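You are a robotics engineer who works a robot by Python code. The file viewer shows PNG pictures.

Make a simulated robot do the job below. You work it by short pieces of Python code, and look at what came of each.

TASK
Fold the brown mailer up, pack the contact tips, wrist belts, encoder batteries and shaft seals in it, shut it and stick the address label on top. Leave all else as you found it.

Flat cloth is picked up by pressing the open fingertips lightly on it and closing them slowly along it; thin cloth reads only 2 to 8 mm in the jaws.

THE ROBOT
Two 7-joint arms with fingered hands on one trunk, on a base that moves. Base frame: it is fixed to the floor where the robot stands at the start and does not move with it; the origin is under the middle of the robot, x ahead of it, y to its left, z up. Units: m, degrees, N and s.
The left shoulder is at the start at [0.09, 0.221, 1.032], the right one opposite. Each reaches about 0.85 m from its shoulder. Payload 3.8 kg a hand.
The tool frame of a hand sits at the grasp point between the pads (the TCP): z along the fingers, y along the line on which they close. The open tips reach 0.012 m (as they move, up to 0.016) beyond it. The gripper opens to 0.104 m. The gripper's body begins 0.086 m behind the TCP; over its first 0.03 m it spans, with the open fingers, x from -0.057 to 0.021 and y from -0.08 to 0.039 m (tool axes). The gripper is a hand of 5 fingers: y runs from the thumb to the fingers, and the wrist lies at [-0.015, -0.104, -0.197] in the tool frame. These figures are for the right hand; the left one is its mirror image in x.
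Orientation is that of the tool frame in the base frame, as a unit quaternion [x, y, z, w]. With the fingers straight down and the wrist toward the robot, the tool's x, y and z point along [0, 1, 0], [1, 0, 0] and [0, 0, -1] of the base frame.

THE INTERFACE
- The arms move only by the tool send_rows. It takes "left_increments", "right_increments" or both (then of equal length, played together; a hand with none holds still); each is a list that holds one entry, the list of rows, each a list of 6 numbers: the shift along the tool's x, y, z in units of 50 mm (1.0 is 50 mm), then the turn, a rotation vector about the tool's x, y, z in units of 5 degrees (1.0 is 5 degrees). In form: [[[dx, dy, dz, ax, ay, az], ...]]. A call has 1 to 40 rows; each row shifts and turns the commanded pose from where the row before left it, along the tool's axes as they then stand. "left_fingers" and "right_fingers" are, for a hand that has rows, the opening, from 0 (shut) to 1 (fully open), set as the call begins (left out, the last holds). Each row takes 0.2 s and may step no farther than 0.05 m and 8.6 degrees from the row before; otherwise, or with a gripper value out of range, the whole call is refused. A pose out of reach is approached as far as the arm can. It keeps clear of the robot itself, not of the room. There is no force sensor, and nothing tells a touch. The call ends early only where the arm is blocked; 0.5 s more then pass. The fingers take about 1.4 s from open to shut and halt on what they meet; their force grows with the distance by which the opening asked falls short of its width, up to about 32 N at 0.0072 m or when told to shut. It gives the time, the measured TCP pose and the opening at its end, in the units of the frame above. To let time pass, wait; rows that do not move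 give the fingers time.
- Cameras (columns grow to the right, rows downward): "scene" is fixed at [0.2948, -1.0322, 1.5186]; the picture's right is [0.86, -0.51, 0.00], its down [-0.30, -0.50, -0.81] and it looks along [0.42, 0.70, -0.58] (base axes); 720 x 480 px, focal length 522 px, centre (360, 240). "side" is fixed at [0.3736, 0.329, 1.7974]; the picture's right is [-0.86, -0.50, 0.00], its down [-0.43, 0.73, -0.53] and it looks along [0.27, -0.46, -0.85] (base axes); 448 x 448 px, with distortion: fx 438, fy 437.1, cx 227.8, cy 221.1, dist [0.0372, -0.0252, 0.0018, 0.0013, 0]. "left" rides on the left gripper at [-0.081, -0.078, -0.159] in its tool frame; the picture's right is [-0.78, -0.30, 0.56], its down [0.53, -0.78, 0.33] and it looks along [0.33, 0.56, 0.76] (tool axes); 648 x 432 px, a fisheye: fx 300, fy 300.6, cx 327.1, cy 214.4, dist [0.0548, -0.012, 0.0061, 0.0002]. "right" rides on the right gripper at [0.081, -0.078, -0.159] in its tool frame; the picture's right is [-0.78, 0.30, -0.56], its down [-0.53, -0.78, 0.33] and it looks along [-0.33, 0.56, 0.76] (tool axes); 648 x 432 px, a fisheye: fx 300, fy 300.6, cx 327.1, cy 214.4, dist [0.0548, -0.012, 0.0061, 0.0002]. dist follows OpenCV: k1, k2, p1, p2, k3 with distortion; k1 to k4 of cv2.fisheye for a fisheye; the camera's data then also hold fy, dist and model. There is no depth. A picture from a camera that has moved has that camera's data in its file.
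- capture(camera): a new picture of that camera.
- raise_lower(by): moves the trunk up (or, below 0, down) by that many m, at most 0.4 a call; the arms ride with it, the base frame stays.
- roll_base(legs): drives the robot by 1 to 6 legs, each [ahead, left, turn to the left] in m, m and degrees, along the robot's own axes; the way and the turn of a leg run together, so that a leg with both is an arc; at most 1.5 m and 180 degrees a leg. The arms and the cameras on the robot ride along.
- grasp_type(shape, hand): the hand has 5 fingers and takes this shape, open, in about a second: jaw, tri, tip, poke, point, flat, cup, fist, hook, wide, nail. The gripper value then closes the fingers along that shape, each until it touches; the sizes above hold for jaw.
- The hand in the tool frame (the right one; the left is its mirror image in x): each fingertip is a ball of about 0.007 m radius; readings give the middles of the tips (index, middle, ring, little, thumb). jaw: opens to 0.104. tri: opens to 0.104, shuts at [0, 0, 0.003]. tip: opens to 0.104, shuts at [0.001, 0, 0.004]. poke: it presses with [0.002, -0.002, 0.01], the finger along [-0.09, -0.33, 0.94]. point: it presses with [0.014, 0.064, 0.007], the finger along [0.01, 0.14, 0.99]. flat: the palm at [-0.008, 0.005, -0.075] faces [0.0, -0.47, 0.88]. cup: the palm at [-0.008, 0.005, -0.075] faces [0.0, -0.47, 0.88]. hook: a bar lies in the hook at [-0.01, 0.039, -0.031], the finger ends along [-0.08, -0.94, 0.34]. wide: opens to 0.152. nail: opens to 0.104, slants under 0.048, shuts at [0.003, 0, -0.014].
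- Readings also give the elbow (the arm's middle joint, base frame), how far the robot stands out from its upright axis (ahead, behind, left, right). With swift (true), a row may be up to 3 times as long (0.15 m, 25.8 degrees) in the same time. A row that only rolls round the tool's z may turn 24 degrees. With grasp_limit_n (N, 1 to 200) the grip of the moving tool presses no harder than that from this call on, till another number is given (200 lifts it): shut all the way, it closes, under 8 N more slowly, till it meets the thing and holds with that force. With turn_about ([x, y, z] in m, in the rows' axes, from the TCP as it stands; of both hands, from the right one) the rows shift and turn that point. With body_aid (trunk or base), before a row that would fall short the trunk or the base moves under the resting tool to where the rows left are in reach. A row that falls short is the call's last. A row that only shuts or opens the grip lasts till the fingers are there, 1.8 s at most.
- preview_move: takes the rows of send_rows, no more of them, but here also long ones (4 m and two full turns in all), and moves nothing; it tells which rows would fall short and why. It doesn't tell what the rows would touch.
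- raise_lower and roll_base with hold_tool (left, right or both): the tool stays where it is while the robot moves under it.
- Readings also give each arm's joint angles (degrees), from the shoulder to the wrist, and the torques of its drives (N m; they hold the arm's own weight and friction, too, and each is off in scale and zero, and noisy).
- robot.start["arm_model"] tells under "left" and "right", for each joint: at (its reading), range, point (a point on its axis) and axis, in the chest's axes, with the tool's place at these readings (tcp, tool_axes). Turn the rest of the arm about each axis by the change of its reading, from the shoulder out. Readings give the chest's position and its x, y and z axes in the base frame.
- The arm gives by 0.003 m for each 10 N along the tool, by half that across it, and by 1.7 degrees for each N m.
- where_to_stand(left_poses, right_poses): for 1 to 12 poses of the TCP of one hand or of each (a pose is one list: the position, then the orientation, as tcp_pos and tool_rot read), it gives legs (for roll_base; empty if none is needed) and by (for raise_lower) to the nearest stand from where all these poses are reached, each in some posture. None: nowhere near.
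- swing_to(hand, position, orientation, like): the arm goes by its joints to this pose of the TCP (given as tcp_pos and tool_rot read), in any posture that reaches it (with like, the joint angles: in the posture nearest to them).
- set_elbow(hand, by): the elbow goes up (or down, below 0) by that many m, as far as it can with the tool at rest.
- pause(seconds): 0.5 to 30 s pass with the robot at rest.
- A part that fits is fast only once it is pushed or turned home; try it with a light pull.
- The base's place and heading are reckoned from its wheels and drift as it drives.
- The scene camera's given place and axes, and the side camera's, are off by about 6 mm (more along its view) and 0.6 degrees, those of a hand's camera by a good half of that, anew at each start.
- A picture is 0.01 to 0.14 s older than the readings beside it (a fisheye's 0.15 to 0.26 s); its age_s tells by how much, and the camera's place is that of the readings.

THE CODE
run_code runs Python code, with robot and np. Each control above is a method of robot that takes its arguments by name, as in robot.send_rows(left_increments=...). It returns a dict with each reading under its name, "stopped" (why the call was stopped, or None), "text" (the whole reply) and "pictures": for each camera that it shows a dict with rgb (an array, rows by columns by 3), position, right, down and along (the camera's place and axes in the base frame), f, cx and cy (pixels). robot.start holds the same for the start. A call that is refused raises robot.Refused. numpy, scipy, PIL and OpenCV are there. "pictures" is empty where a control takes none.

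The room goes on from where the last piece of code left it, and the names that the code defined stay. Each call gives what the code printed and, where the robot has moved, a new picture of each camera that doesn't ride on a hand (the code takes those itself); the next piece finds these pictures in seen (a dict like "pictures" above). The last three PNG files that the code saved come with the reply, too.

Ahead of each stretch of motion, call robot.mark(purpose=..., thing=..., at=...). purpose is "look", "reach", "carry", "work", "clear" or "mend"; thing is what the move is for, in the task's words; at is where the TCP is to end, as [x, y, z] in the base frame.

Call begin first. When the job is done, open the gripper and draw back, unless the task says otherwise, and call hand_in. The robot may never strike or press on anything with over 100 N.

Request:
begin()

```text
The code runs in /workdir/runs/start0.
clock: 0.0
left_tcp_pos: [0.5387, 0.0968, 1.1181]
left_tool_rot: [0.707, 0.707, 0.001, 0.0]
left_finger_gap: 0.1036
left_shape: jaw
left_fingertips: [[-0.0058, 0.0578, 0.0031], [0.0109, 0.0586, 0.0033], [0.0283, 0.0596, -0.0001], [0.0432, 0.0568, -0.0192], [-0.0001, -0.059, 0.0016]]
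left_joint angles: [115.5, 28.5, -51.1, 96.4, 66.1, -115.2, 54.1]
left_joint torques: [15.2, 0.04, 3.75, -1.75, -0.8, 0.49, 0.0]
left_elbow: [0.3503, 0.3397, 1.0933]
right_tcp_pos: [0.4633, -0.2775, 1.0558]
right_tool_rot: [0.707, 0.707, 0.0, 0.0]
right_finger_gap: 0.1037
right_shape: jaw
right_fingertips: [[0.0061, 0.0579, 0.0028], [-0.0115, 0.0582, 0.0043], [-0.0278, 0.0586, 0.0006], [-0.0436, 0.0576, -0.019], [-0.0004, -0.0585, 0.0021]]
right_joint angles: [21.2, 114.0, 28.0, 121.6, 104.2, -74.2, 41.8]
right_joint torques: [6.05, 8.46, 7.33, -3.31, -0.33, 0.67, 0.13]
right_elbow: [0.1068, -0.4822, 1.1666]
trunk travel left (down, up): [-0.125, 0.331]
robot x, y, heading: [0.0013, 0.0003, 0.2]
stands out: [0.614, 0.316, 0.418, 0.561]
chest position: [0.0521, -0.0009, 1.0419]
chest axes: [[0.9593, 0.0, -0.2825], [0.0, 1.0, 0.0001], [0.2825, 0.0, 0.9593]]
at 0 s; pictures: scene, side
```

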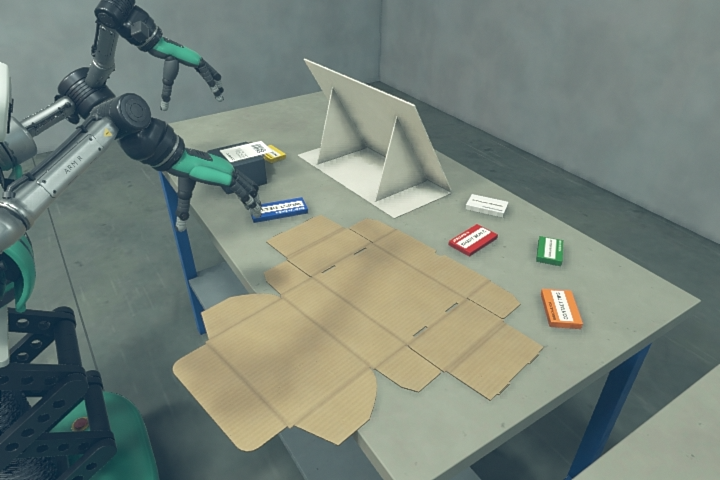

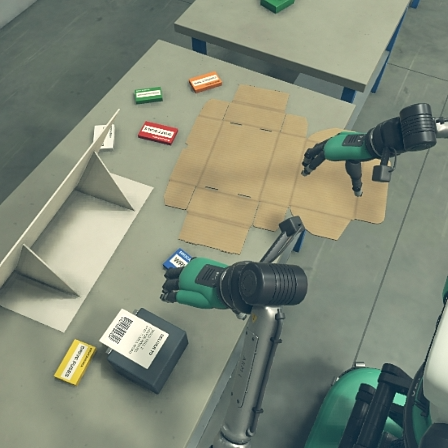

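```python
import cv2, numpy as np, json, os
from PIL import Image
print(robot.start.keys())
print(robot.start["text"][:200])
for k,p in robot.start["pictures"].items():
    print(k, {kk:(vv if kk!='rgb' else vv.shape) for kk,vv in p.items()})
print(json.dumps(robot.start["arm_model"]))
def save(img,name,scale=1,crop=None):
    im=img
    if crop is not None:
        x0,y0,x1,y1=crop
        im=im[y0:y1,x0:x1]
    if scale!=1:
        im=cv2.resize(im,None,fx=scale,fy=scale,interpolation=cv2.INTER_CUBIC)
    Image.fromarray(im).save(name)
S0=robot.start["pictures"]
save(S0['scene']['rgb'],'scene0.png',2.5)
L0=robot.capture(camera='left'); R0=robot.capture(camera='right')
print(L0['text']); print(L0['pictures'].keys())
save(L0['pictures']['left']['rgb'],'left0.png',2)
save(R0['pictures']['right']['rgb'],'right0.png',2)
print({kk:(vv if kk!='rgb' else vv.shape) for kk,vv in L0['pictures']['left'].items()})
```

```text
dict_keys(['stopped', 'text', 'clock', 'left_tcp_pos', 'left_tool_rot', 'left_finger_gap', 'left_shape', 'left_fingertips', 'left_joint angles', 'left_joint torques', 'left_elbow', 'right_tcp_pos', 'right_tool_rot', 'right_finger_gap', 'right_shape', 'right_fingertips', 'right_joint angles', 'right_joint torques', 'right_elbow', 'trunk travel left (down, up)', 'robot x, y, heading', 'stands out', 'chest position', 'chest axes', 'pictures', 'arm_model'])
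clock: 0.0
left_tcp_pos: [0.5387, 0.0968, 1.1181]
left_tool_rot: [0.707, 0.707, 0.001, 0.0]
left_finger_gap: 0.1036
left_shape: jaw
left_fingertips: [[-0.0058, 0.0578, 0.0031], [0.0109, 0.0586, 0.0033
scene {'position': array([ 0.2948, -1.0322,  1.5186]), 'right': array([ 0.858 , -0.5136,  0.    ]), 'down': array([-0.2976, -0.4972, -0.815 ]), 'along': array([ 0.4186,  0.6993, -0.5795]), 'f': 521.6, 'cx': 360.0, 'cy': 240.0, 'age_s': 0.06, 'rgb': (480, 720, 3)}
right {'position': array([ 0.3861, -0.195 ,  1.214 ]), 'right': array([ 0.2961, -0.776 ,  0.5568]), 'down': array([-0.7774, -0.5345, -0.3315]), 'along': array([ 0.5548, -0.3347, -0.7617]), 'f': 300.0, 'cx': 327.1, 'cy': 214.4, 'fy': 300.6, 'dist': array([ 0.0548, -0.012 ,  0.0061,  0.0002]), 'model': 'fisheye', 'age_s': 0.185, 'rgb': (432, 648, 3)}
left {'position': array([0.4584, 0.0149, 1.2756]), 'right': array([-0.2959, -0.776 , -0.557 ]), 'down': array([-0.7762,  0.5352, -0.3334]), 'along': array([ 0.5568,  0.3337, -0.7607]), 'f': 300.0, 'cx': 327.1, 'cy': 214.4, 'fy': 300.6, 'dist': array([ 0.0548, -0.012 ,  0.0061,  0.0002]), 'model': 'fisheye', 'age_s': 0.25, 'rgb': (432, 648, 3)}
side {'position': array([0.3736, 0.329 , 1.7974]), 'right': array([-0.8646, -0.5024,  0.    ]), 'down': array([-0.4254,  0.7321, -0.5321]), 'along': array([ 0.2673, -0.4601, -0.8467]), 'f': 438.0, 'cx': 227.8, 'cy': 221.1, 'fy': 437.1, 'dist': array([ 0.0372, -0.0252,  0.0018,  0.0013,  0.    ]), 'model': 'radial', 'age_s': 0.092, 'rgb': (448, 448, 3)}
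{"left": {"at": [115.47, 28.46, -51.07, 96.41, 66.11, -115.17, 54.06], "range": [[-66.0, 170.0], [-23.0, 147.0], [-147.0, 147.0], [2.0, 144.0], [-164.0, 164.0], [-115.0, 115.0], [-172.0, 172.0]], "point": [[0.0396, 0.1521, 0.0002], [0.0396, 0.2212, 0.0002], [0.1092, 0.2629, 0.0333], [0.2733, 0.3401, 0.1321], [0.2942, 0.2749, 0.217], [0.2887, 0.1115, 0.3687], [0.3328, 0.1115, 0.3359]], "axis": [[0.0, -1.0, 0.0], [-0.4303, 0.0, 0.9027], [-0.7936, -0.4766, -0.3783], [0.6051, -0.5525, -0.5733], [0.0248, 0.7327, -0.6801], [-0.4826, -0.587, -0.65], [-0.8029, 0.0, 0.5961]], "slides": [false, false, false, false, false, false, false], "tcp": [0.4446, 0.0965, 0.209], "tool_axes": [[0.0, 1.0, -0.0001], [0.9593, 0.0, 0.2825], [0.2825, -0.0001, -0.9593]]}, "right": {"at": [21.19, 113.95, 28.01, 121.63, 104.22, -74.25, 41.8], "range": [[-66.0, 170.0], [-23.0, 147.0], [-147.0, 147.0], [2.0, 144.0], [-164.0, 164.0], [-115.0, 115.0], [-172.0, 172.0]], "point": [[0.0396, -0.152, 0.0002], [0.0396, -0.221, 0.0002], [0.0267, -0.3011, 0.0334], [0.0165, -0.4823, 0.132], [0.0909, -0.435, 0.1962], [0.2349, -0.2919, 0.2886], [0.279, -0.2919, 0.2558]], "axis": [[0.0, -1.0, 0.0], [-0.9323, 0.0, -0.3618], [-0.1469, -0.9138, 0.3786], [-0.7297, 0.3585, 0.5822], [0.6456, 0.6416, 0.4142], [0.3974, -0.7454, 0.5352], [0.8029, 0.0, -0.5961]], "slides": [false, false, false, false, false, false, false], "tcp": [0.3908, -0.2769, 0.1288], "tool_axes": [[-0.0001, 1.0, 0.0], [0.9593, 0.0001, 0.2825], [0.2825, 0.0, -0.9593]]}}
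taken
dict_keys(['left'])
{'position': array([0.4584, 0.0149, 1.2756]), 'right': array([-0.2959, -0.776 , -0.557 ]), 'down': array([-0.7762,  0.5352, -0.3334]), 'along': array([ 0.5568,  0.3337, -0.7607]), 'f': 300.0, 'cx': 327.1, 'cy': 214.4, 'fy': 300.6, 'dist': array([ 0.0548, -0.012 ,  0.0061,  0.0002]), 'model': 'fisheye', 'age_s': 0.25, 'rgb': (432, 648, 3)}
at 0 s; pictures: scene0.png, left0.png, right0.png
```

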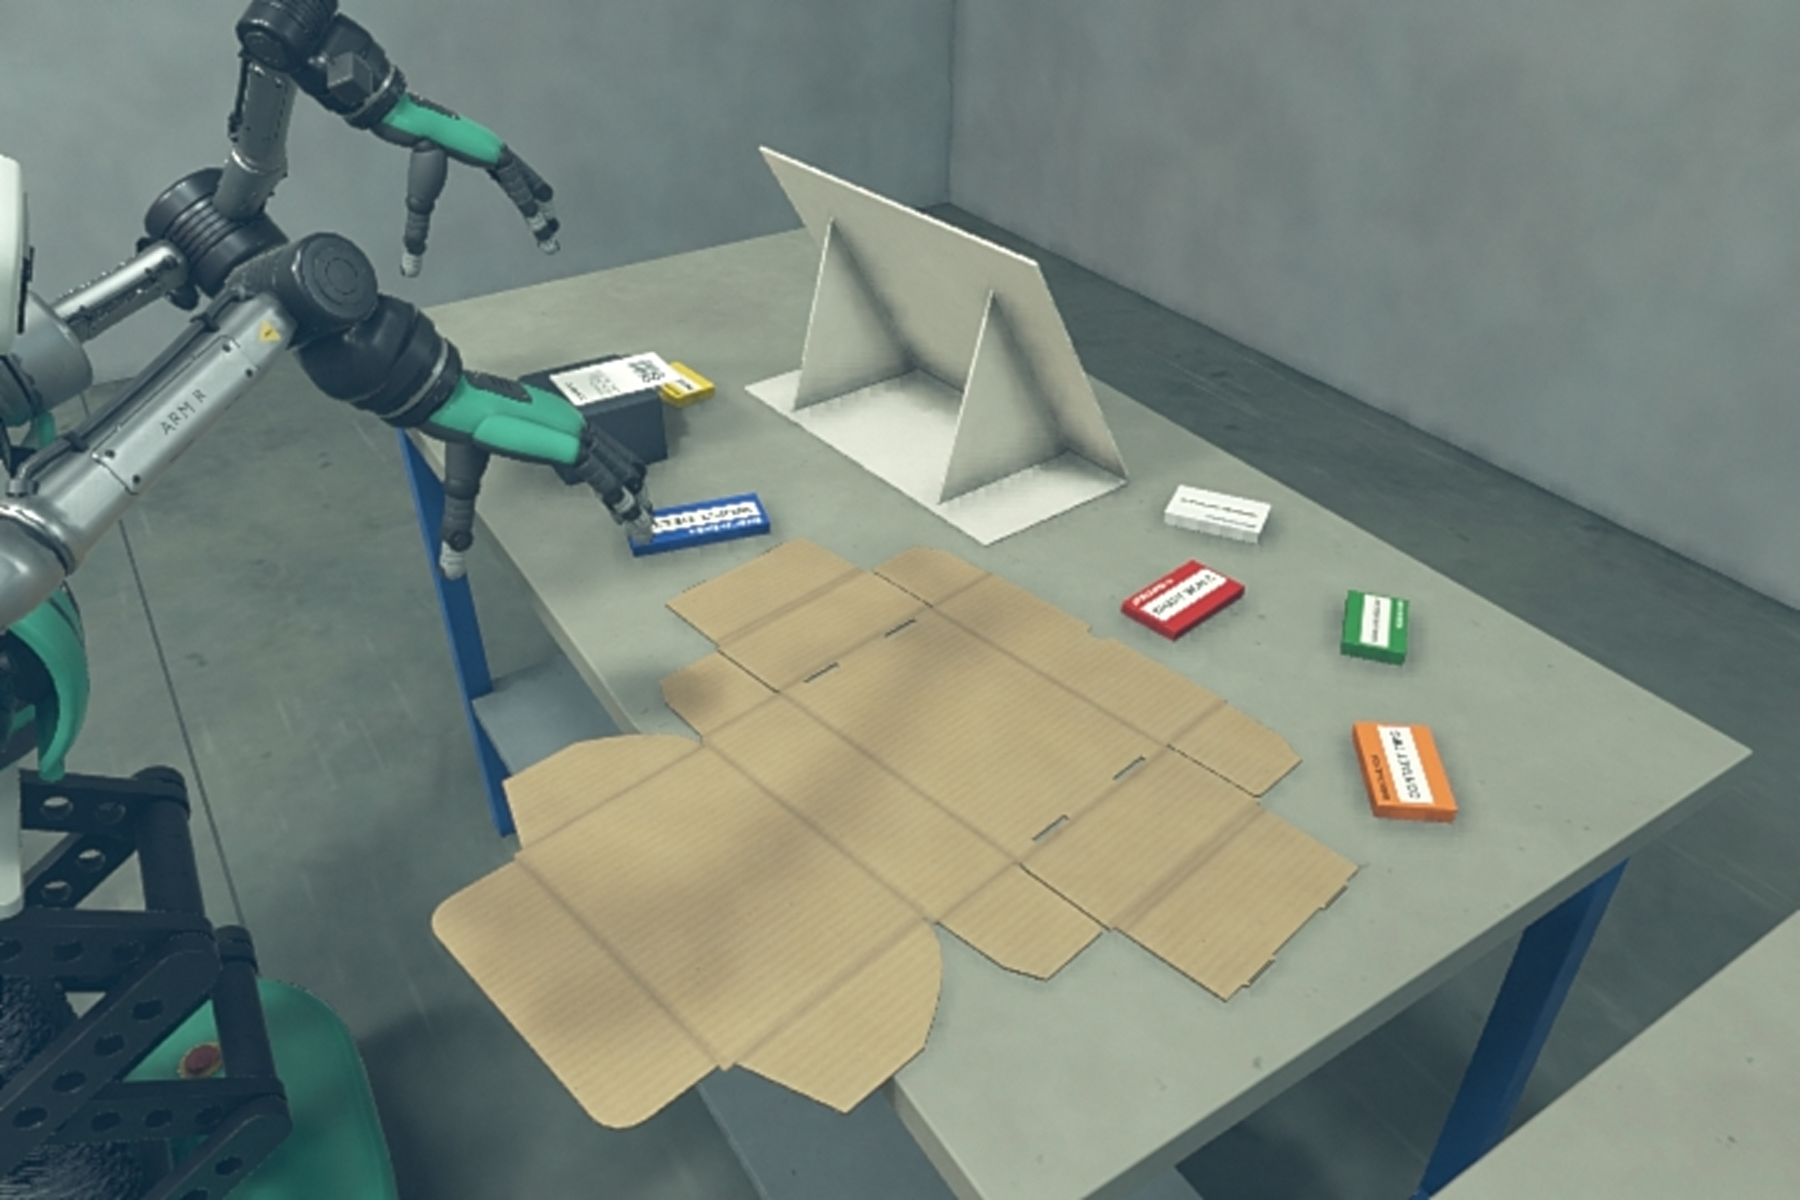

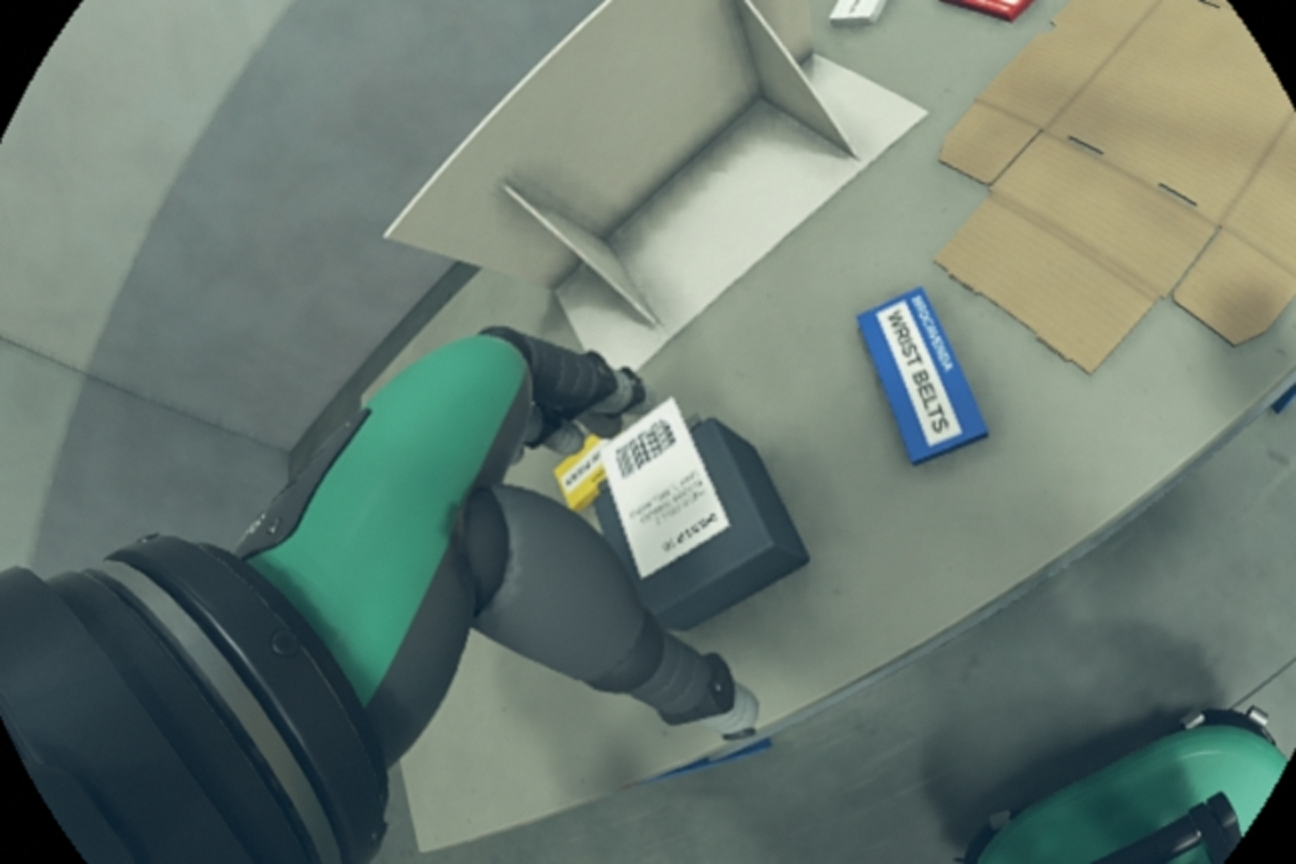

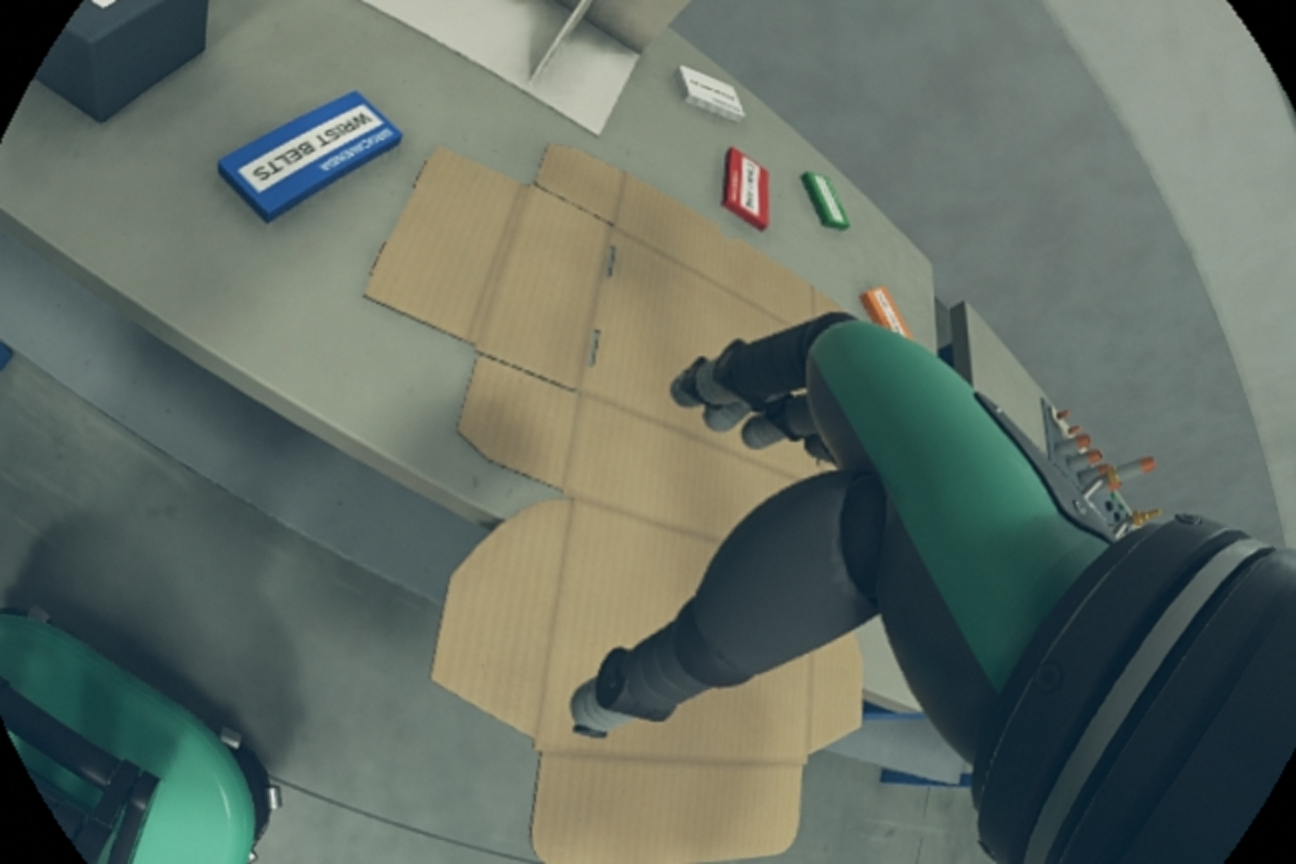

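```python
save(S0['side']['rgb'],'side0.png',3.5)
save(S0['scene']['rgb'],'scene0c.png',7,(430,180,620,345))
save(S0['side']['rgb'],'side0c.png',8,(80,60,240,165))
```

```text
at 0 s; pictures: side0.png, scene0c.png, side0c.png
```

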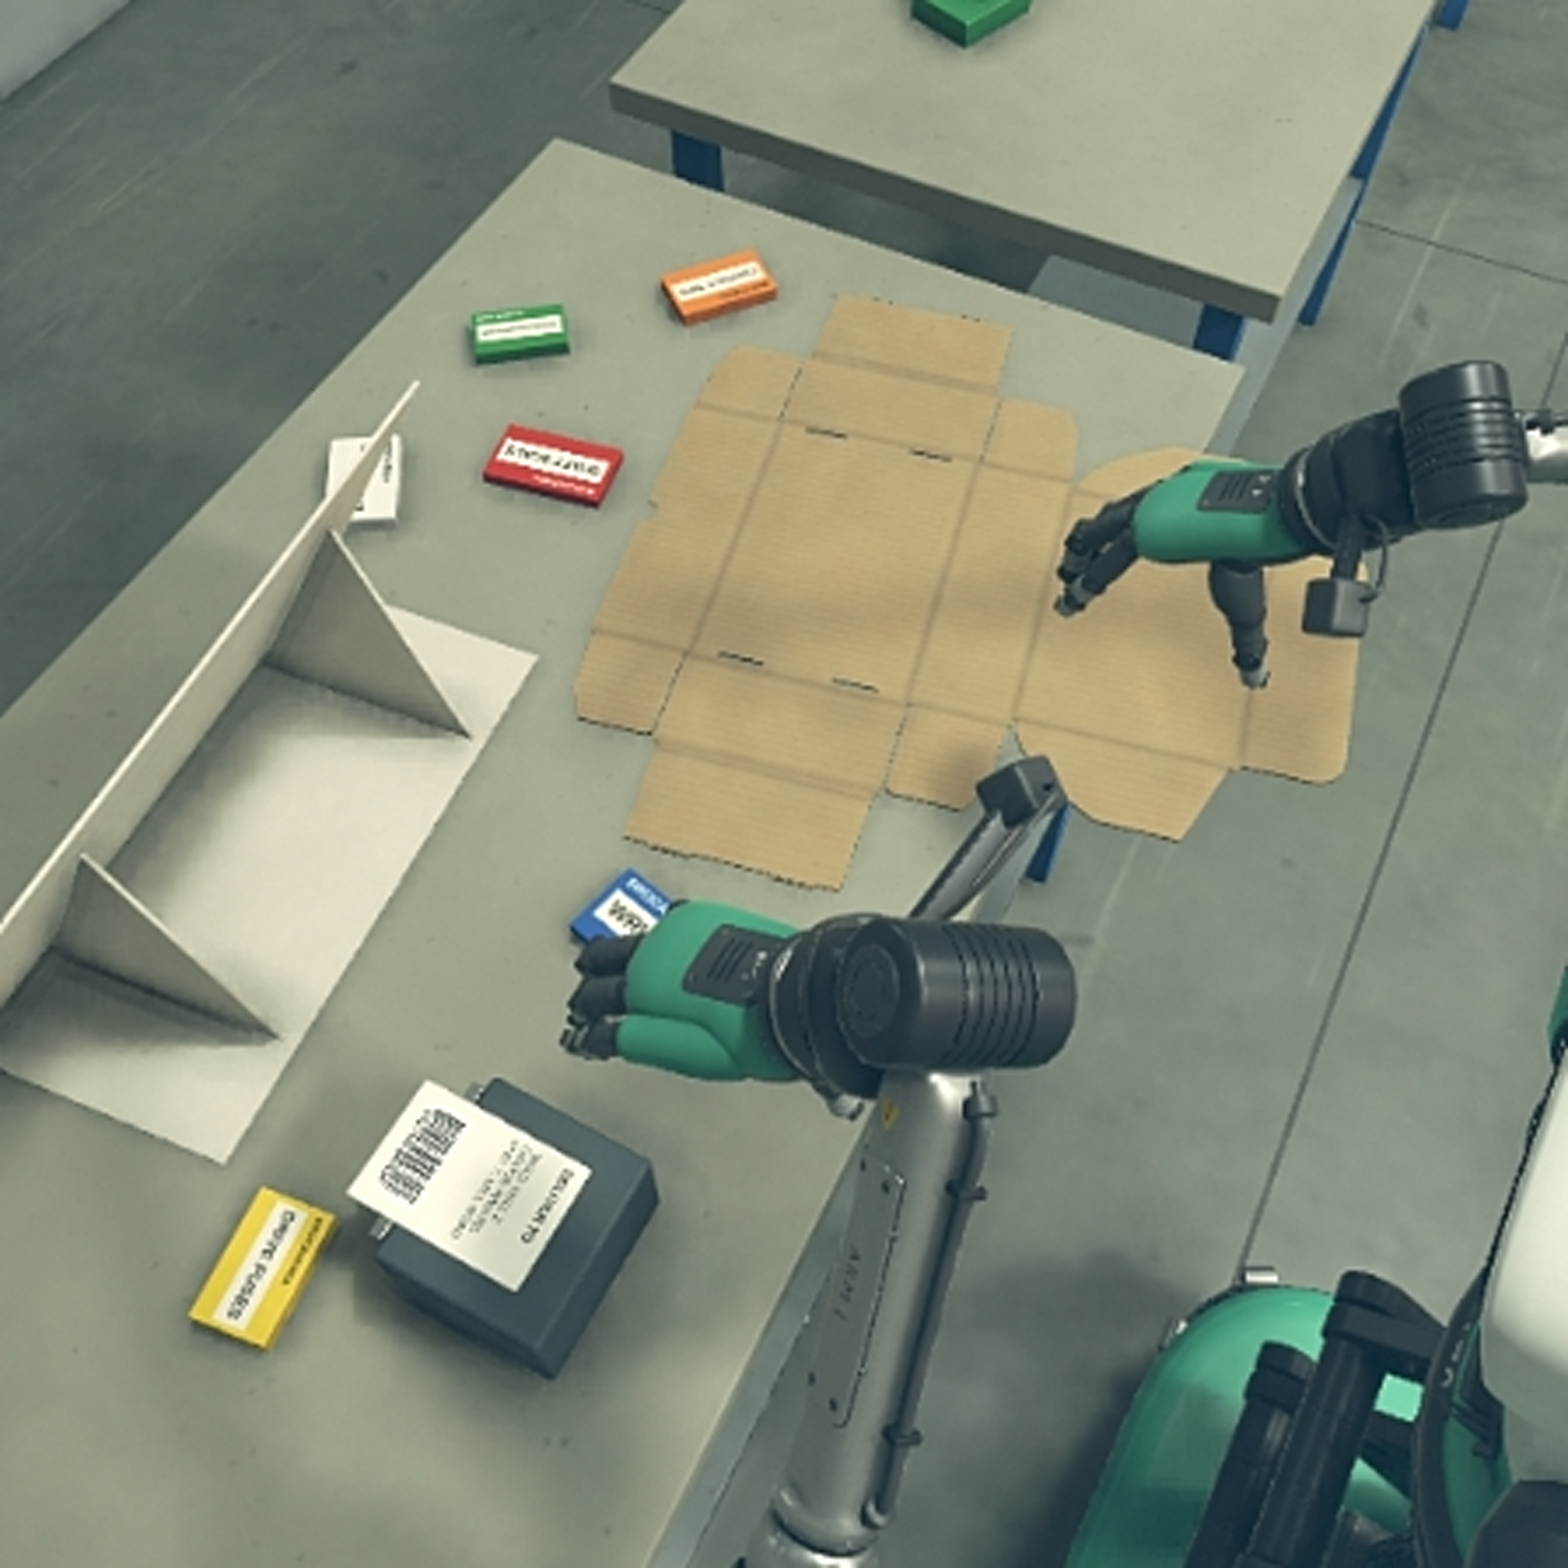

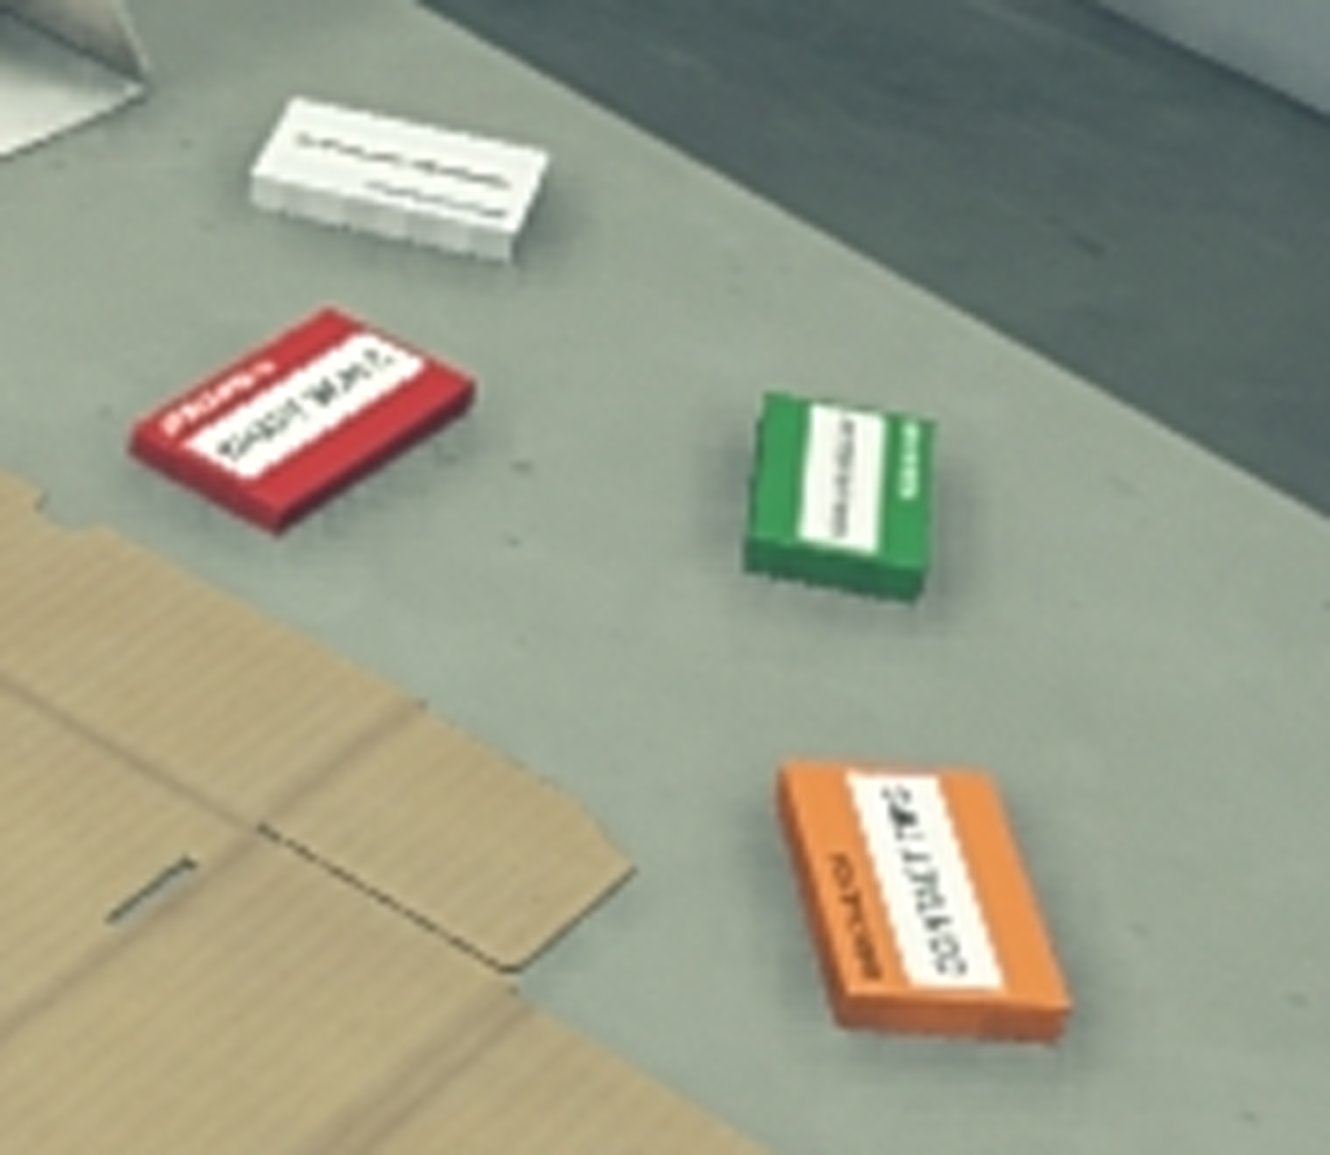

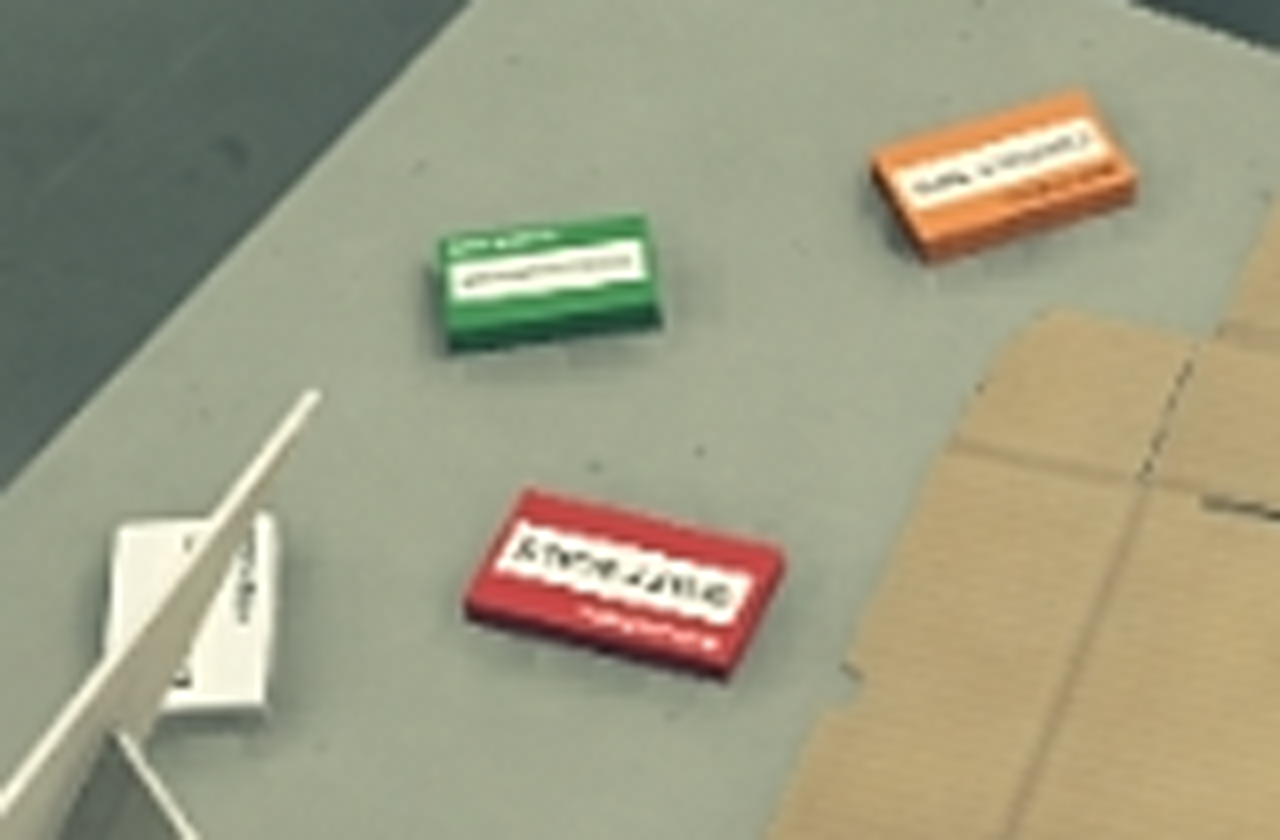

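```python
from scipy.spatial.transform import Rotation as Rot
from scipy.optimize import least_squares
def camR(c): 
    M=np.array([c['right'],c['down'],c['along']],float)
    U,_,Vt=np.linalg.svd(M); return U@Vt   # rows: world->cam
def proj(c,P):
    P=np.atleast_2d(np.asarray(P,float)); q=(P-c['position'])@camR(c).T
    fx=c['f']; fy=c.get('fy',fx); m=c.get('model',None)
    if m=='fisheye':
        r=np.hypot(q[:,0],q[:,1]); th=np.arctan2(r,q[:,2]); k=c['dist']
        td=th*(1+k[0]*th**2+k[1]*th**4+k[2]*th**6+k[3]*th**8)
        s=td/np.maximum(r,1e-9); x=q[:,0]*s; y=q[:,1]*s
    else:
        x=q[:,0]/q[:,2]; y=q[:,1]/q[:,2]
        if m is not None:
            k1,k2,p1,p2,k3=c['dist']; r2=x*x+y*y; rad=1+k1*r2+k2*r2**2+k3*r2**3
            x,y=x*rad+2*p1*x*y+p2*(r2+2*x*x), y*rad+p1*(r2+2*y*y)+2*p2*x*y
    return np.stack([fx*x+c['cx'],fy*y+c['cy']],1)
def ray(c,uv):
    u,v=uv; fx=c['f']; fy=c.get('fy',fx); m=c.get('model',None)
    x=(u-c['cx'])/fx; y=(v-c['cy'])/fy
    if m=='fisheye':
        td=np.hypot(x,y); th=td; k=c['dist']
        for _ in range(20): th=td/(1+k[0]*th**2+k[1]*th**4+k[2]*th**6+k[3]*th**8)
        s=np.sin(th)/max(td,1e-9); d=np.array([x*s,y*s,np.cos(th)])
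    else:
        if m is not None:
            k1,k2,p1,p2,k3=c['dist']; x0,y0=x,y
            for _ in range(20):
                r2=x*x+y*y; rad=1+k1*r2+k2*r2**2+k3*r2**3
                x,y=(x0-2*p1*x*y-p2*(r2+2*x*x))/rad,(y0-p1*(r2+2*y*y)-2*p2*x*y)/rad
        d=np.array([x,y,1.]); d/=np.linalg.norm(d)
    return camR(c).T@d
def onz(c,uv,z):
    d=ray(c,uv); return c['position']+d*(z-c['position'][2])/d[2]
def tri(obs):
    A=np.zeros((3,3)); b=np.zeros(3)
    for c,uv in obs:
        d=ray(c,uv); M=np.eye(3)-np.outer(d,d); A+=M; b+=M@c['position']
    P=np.linalg.solve(A,b)
    return P,[np.round(proj(c,P)[0]-np.array(uv),1).tolist() for c,uv in obs]
def px(x,y,s,x0=0,y0=0): return ((x+.5)/s-.5+x0,(y+.5)/s-.5+y0)
np.set_printoptions(precision=4,suppress=True,linewidth=160)
C={'scene':S0['scene'],'side':S0['side'],'left':L0['pictures']['left'],'right':R0['pictures']['right']}
sc={'scene':2.5,'side':3.5,'left':2,'right':2}
pts={'FL':{'scene':(930,605),'side':(686,654),'left':(1041,131),'right':(613,226)},
'FR':{'scene':(1168,745),'side':(783,419)},
'NL':{'scene':(779,691),'side':(906,706),'left':(1219,228),'right':(579,392)},
'NR':{'scene':(1020,862),'side':(983,460)},
'Lin_N':{'scene':(667,603),'side':(838,889),'left':(1090,373),'right':(365,295)},
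'Lin_F':{'scene':(801,539),'side':(625,838),'left':(934,260),'right':(437,147)},
'stand':{'scene':(986,544),'side':(538,657),'left':(927,113),'right':(598,134)},
'wingL':{'scene':(503,781),'side':(1182,841),'right':(432,678)},
}
for k,o in pts.items():
    print(k,*tri([(C[c],px(*uv,sc[c])) for c,uv in o.items()]))
    if 'left' in o: print('   hands',*tri([(C[c],px(*uv,sc[c])) for c,uv in o.items() if c in('left','right')]))
```

```text
FL [ 0.8007 -0.2422  0.8517] [[1.1, -1.6], [1.5, -1.3], [-2.7, -0.3], [-2.7, 2.9]]
   hands [ 0.7892 -0.2396  0.8663] [[-0.3, -2.2], [-2.0, 1.0]]
FR [ 0.8626 -0.4906  0.8471] [[1.5, -1.2], [0.8, 1.0]]
NL [ 0.6309 -0.2833  0.8523] [[0.9, -1.0], [1.7, -1.1], [-3.5, -1.6], [-3.0, 2.9]]
   hands [ 0.6239 -0.2794  0.8662] [[-0.3, -3.0], [-2.6, 1.5]]
NR [ 0.6933 -0.5329  0.8485] [[1.6, -1.1], [0.8, 0.8]]
Lin_N [ 0.6003 -0.1209  0.8506] [[0.3, -0.7], [1.0, -0.6], [-3.3, -1.3], [-1.3, 3.2]]
   hands [ 0.5946 -0.121   0.8636] [[-0.3, -2.2], [-2.0, 1.2]]
Lin_F [ 0.7537 -0.0829  0.8489] [[0.6, -1.6], [0.8, -1.4], [-3.0, 0.3], [-1.6, 4.1]]
   hands [ 0.7414 -0.0845  0.8671] [[-0.3, -1.7], [-1.6, 0.9]]
stand [ 0.899  -0.1822  0.8513] [[0.5, -2.1], [0.9, -1.3], [-2.7, 0.0], [-1.8, 3.9]]
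   hands [ 0.8791 -0.1792  0.8712] [[-0.3, -1.9], [-1.7, 0.9]]
wingL [ 0.4094 -0.2754  0.8523] [[1.9, -0.3], [0.6, -0.6], [-2.8, 1.1]]
at 0 s; pictures: none, as the robot has not moved
```

```python
def ortho(c,z,xr,yr,res=0.001,grid=0.05,img=None):
    # picture up = +x, picture left = +y
    xs=np.arange(xr[1],xr[0],-res); ys=np.arange(yr[1],yr[0],-res)
    X,Y=np.meshgrid(xs,ys,indexing='ij')
    uv=proj(c,np.stack([X.ravel(),Y.ravel(),np.full(X.size,z)],1)).astype(np.float32)
    im=cv2.remap(c['rgb'] if img is None else img,uv[:,0].reshape(X.shape),uv[:,1].reshape(X.shape),cv2.INTER_CUBIC)
    im=np.ascontiguousarray(im)
    if grid:
        ov=im.copy()
        for x in np.arange(np.ceil(xr[0]/grid)*grid,xr[1],grid):
            r=int(round((xr[1]-x)/res)); cv2.line(ov,(0,r),(im.shape[1],r),(0,0,255),1); cv2.putText(im,'%.2f'%x,(2,r-2),0,0.45,(255,255,0),1);cv2.putText(ov,'%.2f'%x,(2,r-2),0,0.45,(255,255,0),1)
        for y in np.arange(np.ceil(yr[0]/grid)*grid,yr[1],grid):
            q=int(round((yr[1]-y)/res)); cv2.line(ov,(q,0),(q,im.shape[0]),(0,0,255),1); cv2.putText(im,'%.2f'%y,(q+2,12),0,0.4,(255,255,0),1);cv2.putText(ov,'%.2f'%y,(q+2,12),0,0.4,(255,255,0),1)
        im=cv2.addWeighted(im,0.75,ov,0.25,0)
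    return im
save(ortho(C['scene'],0.85,(0.2,1.4),(-1.0,0.7),0.001,0.1),'o1.png')
save(ortho(C['side'],0.85,(0.2,1.4),(-1.0,0.7),0.001,0.1),'o2.png')
```

```text
at 0 s; pictures: o1.png, o2.png
```

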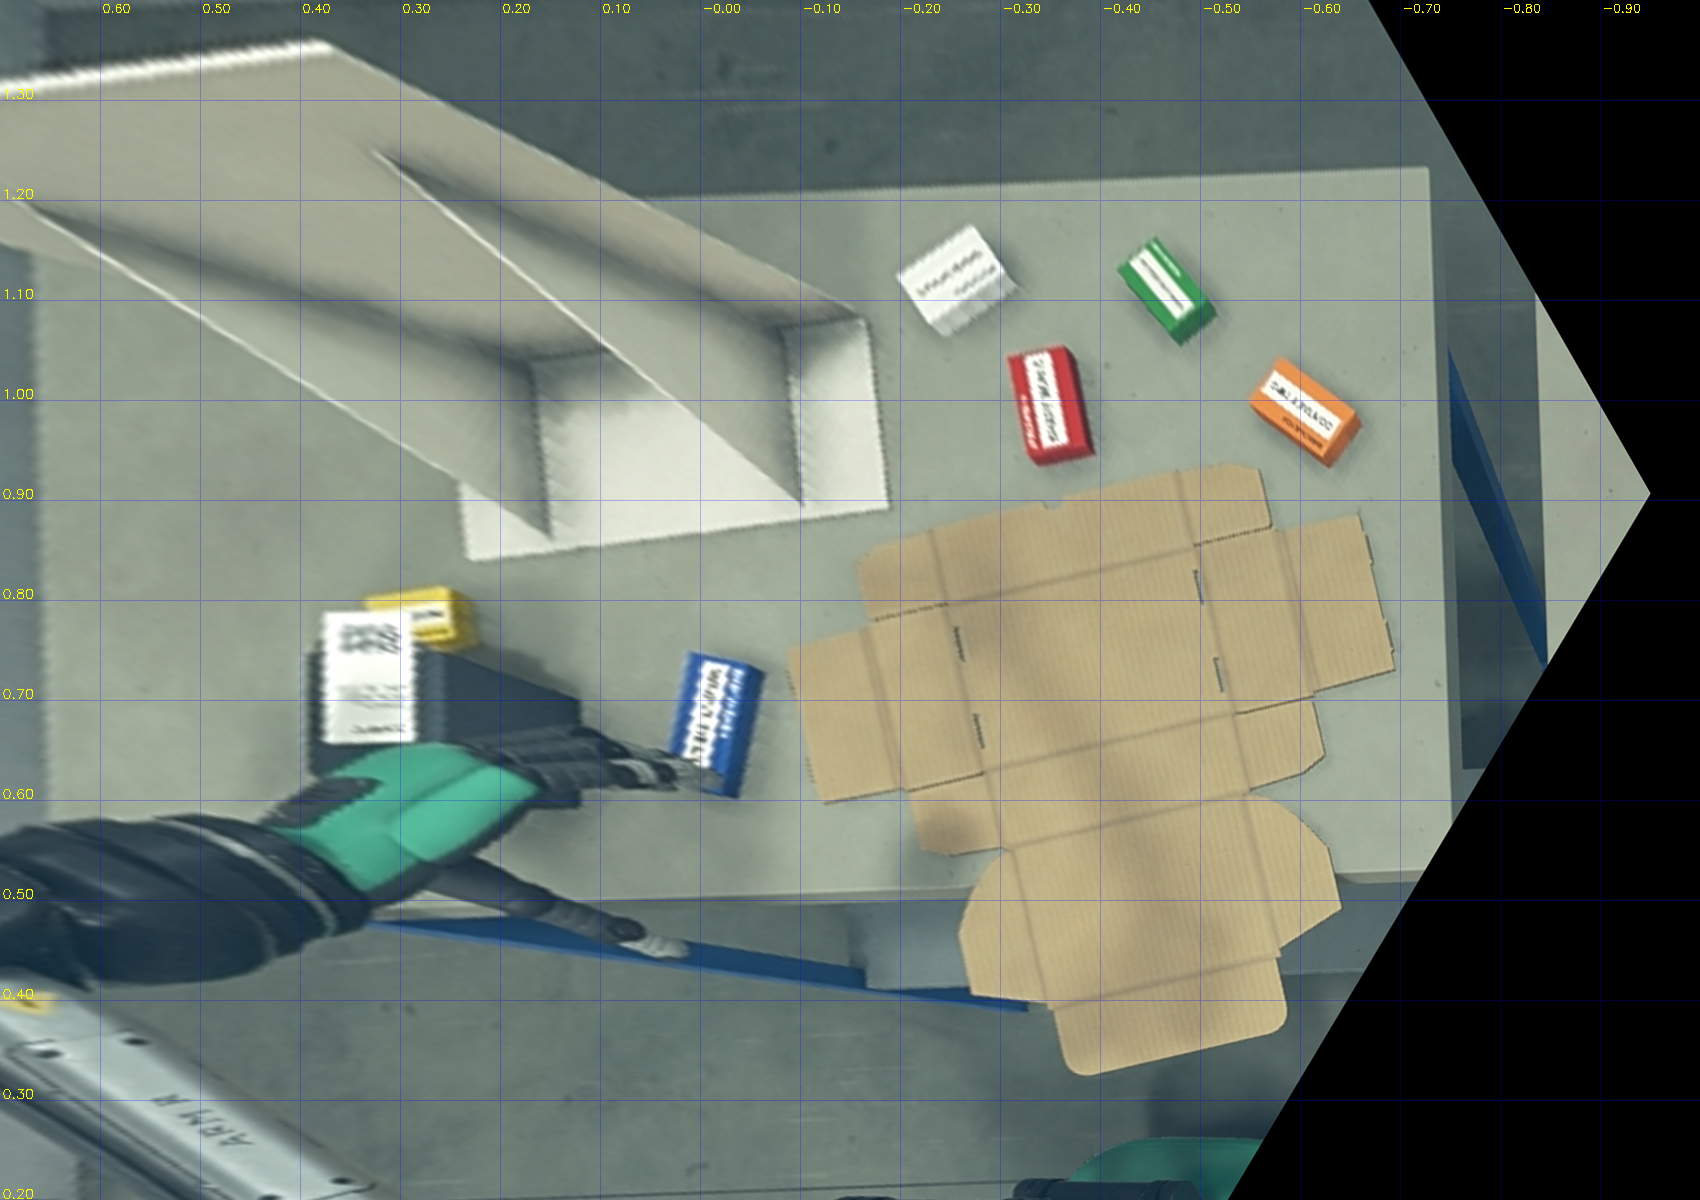

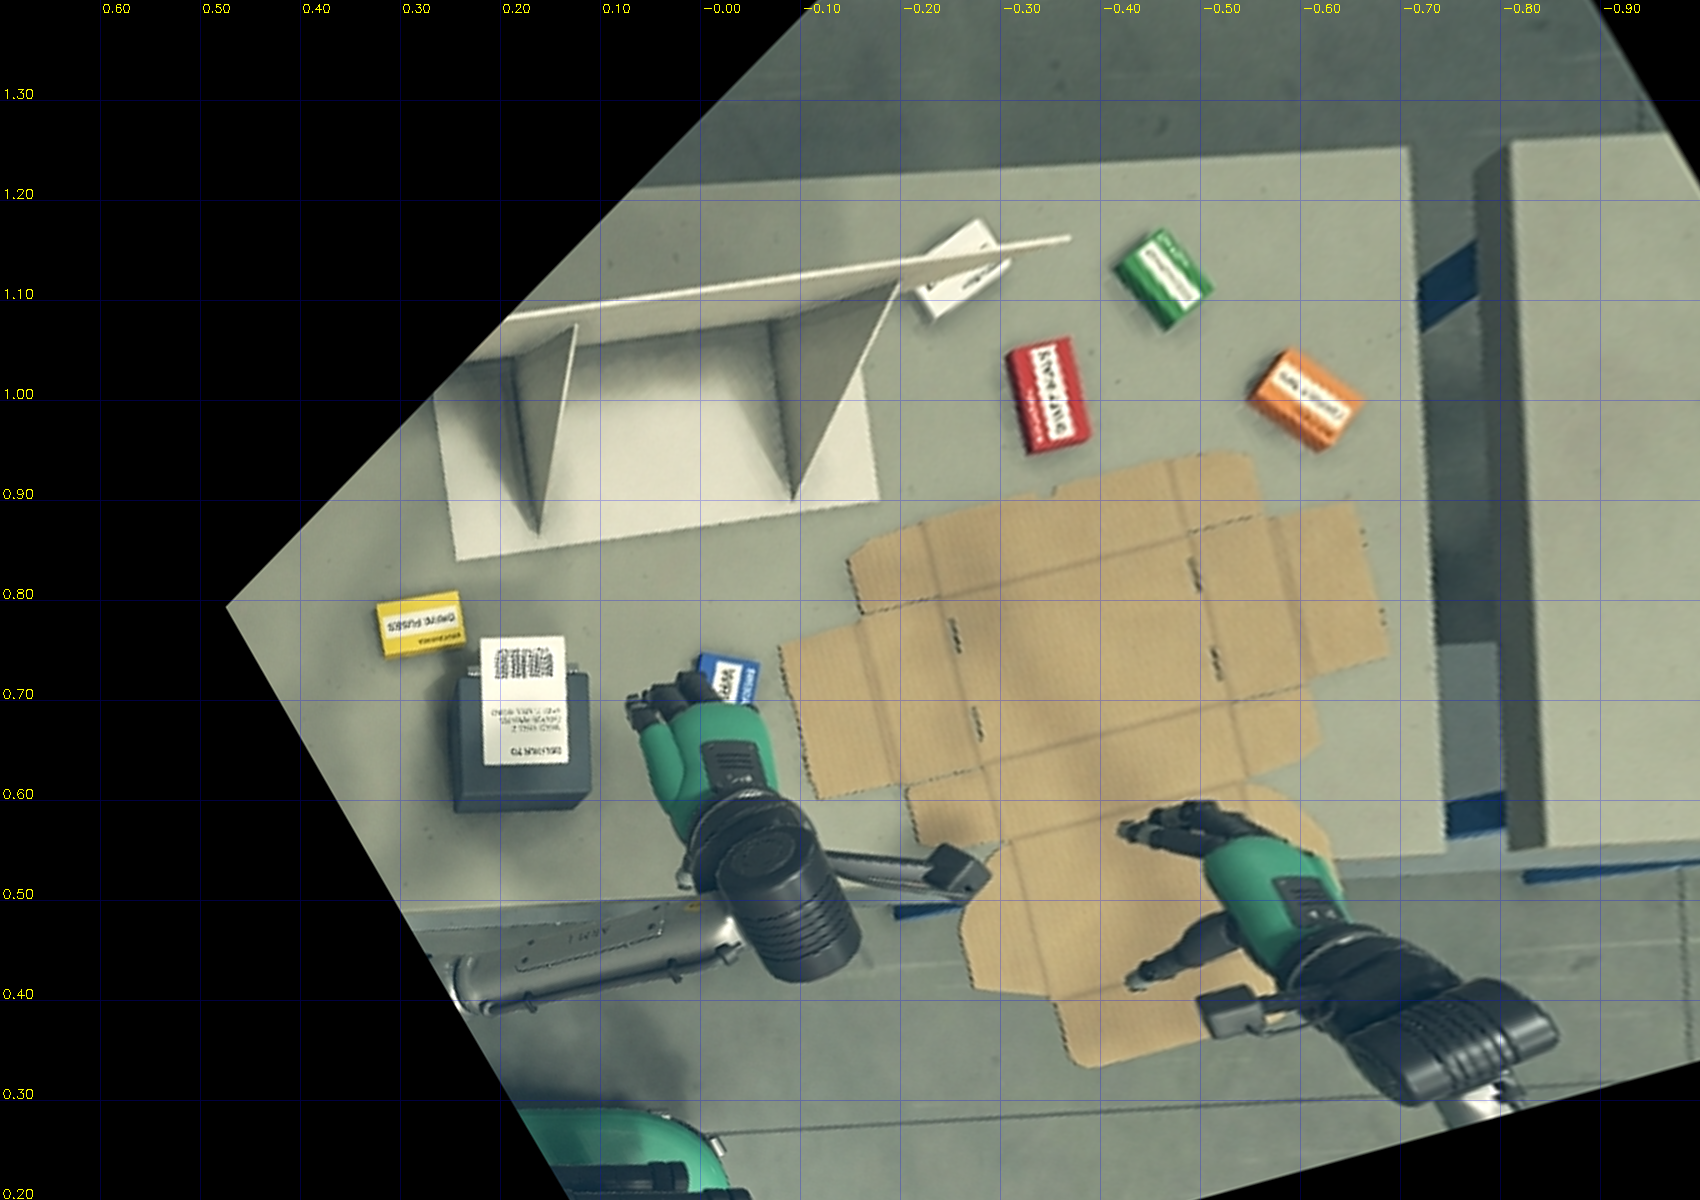

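```python
def pose(r,h): return np.array(r[h+'_tcp_pos']),Rot.from_quat(r[h+'_tool_rot']).as_matrix()
def tips(r,h):
    p,R=pose(r,h); return p+np.array(r[h+'_fingertips'])@R.T
def mark_img(c,P,crop,scale,col=(255,0,0),rad=None):
    x0,y0,x1,y1=crop
    im=cv2.resize(c['rgb'][y0:y1,x0:x1],None,fx=scale,fy=scale,interpolation=cv2.INTER_CUBIC)
    for p,uv in zip(np.atleast_2d(P),proj(c,P)):
        q=(int(round((uv[0]-x0+.5)*scale-.5)),int(round((uv[1]-y0+.5)*scale-.5)))
        cv2.circle(im,q,2,col,-1)
        if rad: cv2.circle(im,q,int(rad/np.linalg.norm(p-c['position'])*c['f']*scale),col,1)
    return im
T=np.vstack([tips(robot.start,'left'),tips(robot.start,'right')])
a=mark_img(C['scene'],T,(145,60,285,245),6,rad=0.007)
b=mark_img(C['side'],T,(145,140,375,325),6,rad=0.007)
save(np.hstack([a,b]),'a.png')
a=mark_img(C['left'],T[:5],(240,140,420,390),4,rad=0.007)
b=mark_img(C['right'],T[5:],(270,140,450,390),4,rad=0.007)
save(np.hstack([a,b]),'b.png')
save(C['scene']['rgb'],'c.png',5,(250,200,560,460))
for n in ['scene','side']:
    for uv in [(380,82)] if n=='scene' else []: print(onz(C[n],uv,0))
print(onz(C['scene'],(720,245),0), onz(C['scene'],(20,162),0))
```

```text
[2.7679 2.7584 0.    ]
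[ 2.9011 -0.1529  0.    ] [-0.0244  2.6462  0.    ]
at 0 s; pictures: b.png, c.png
```

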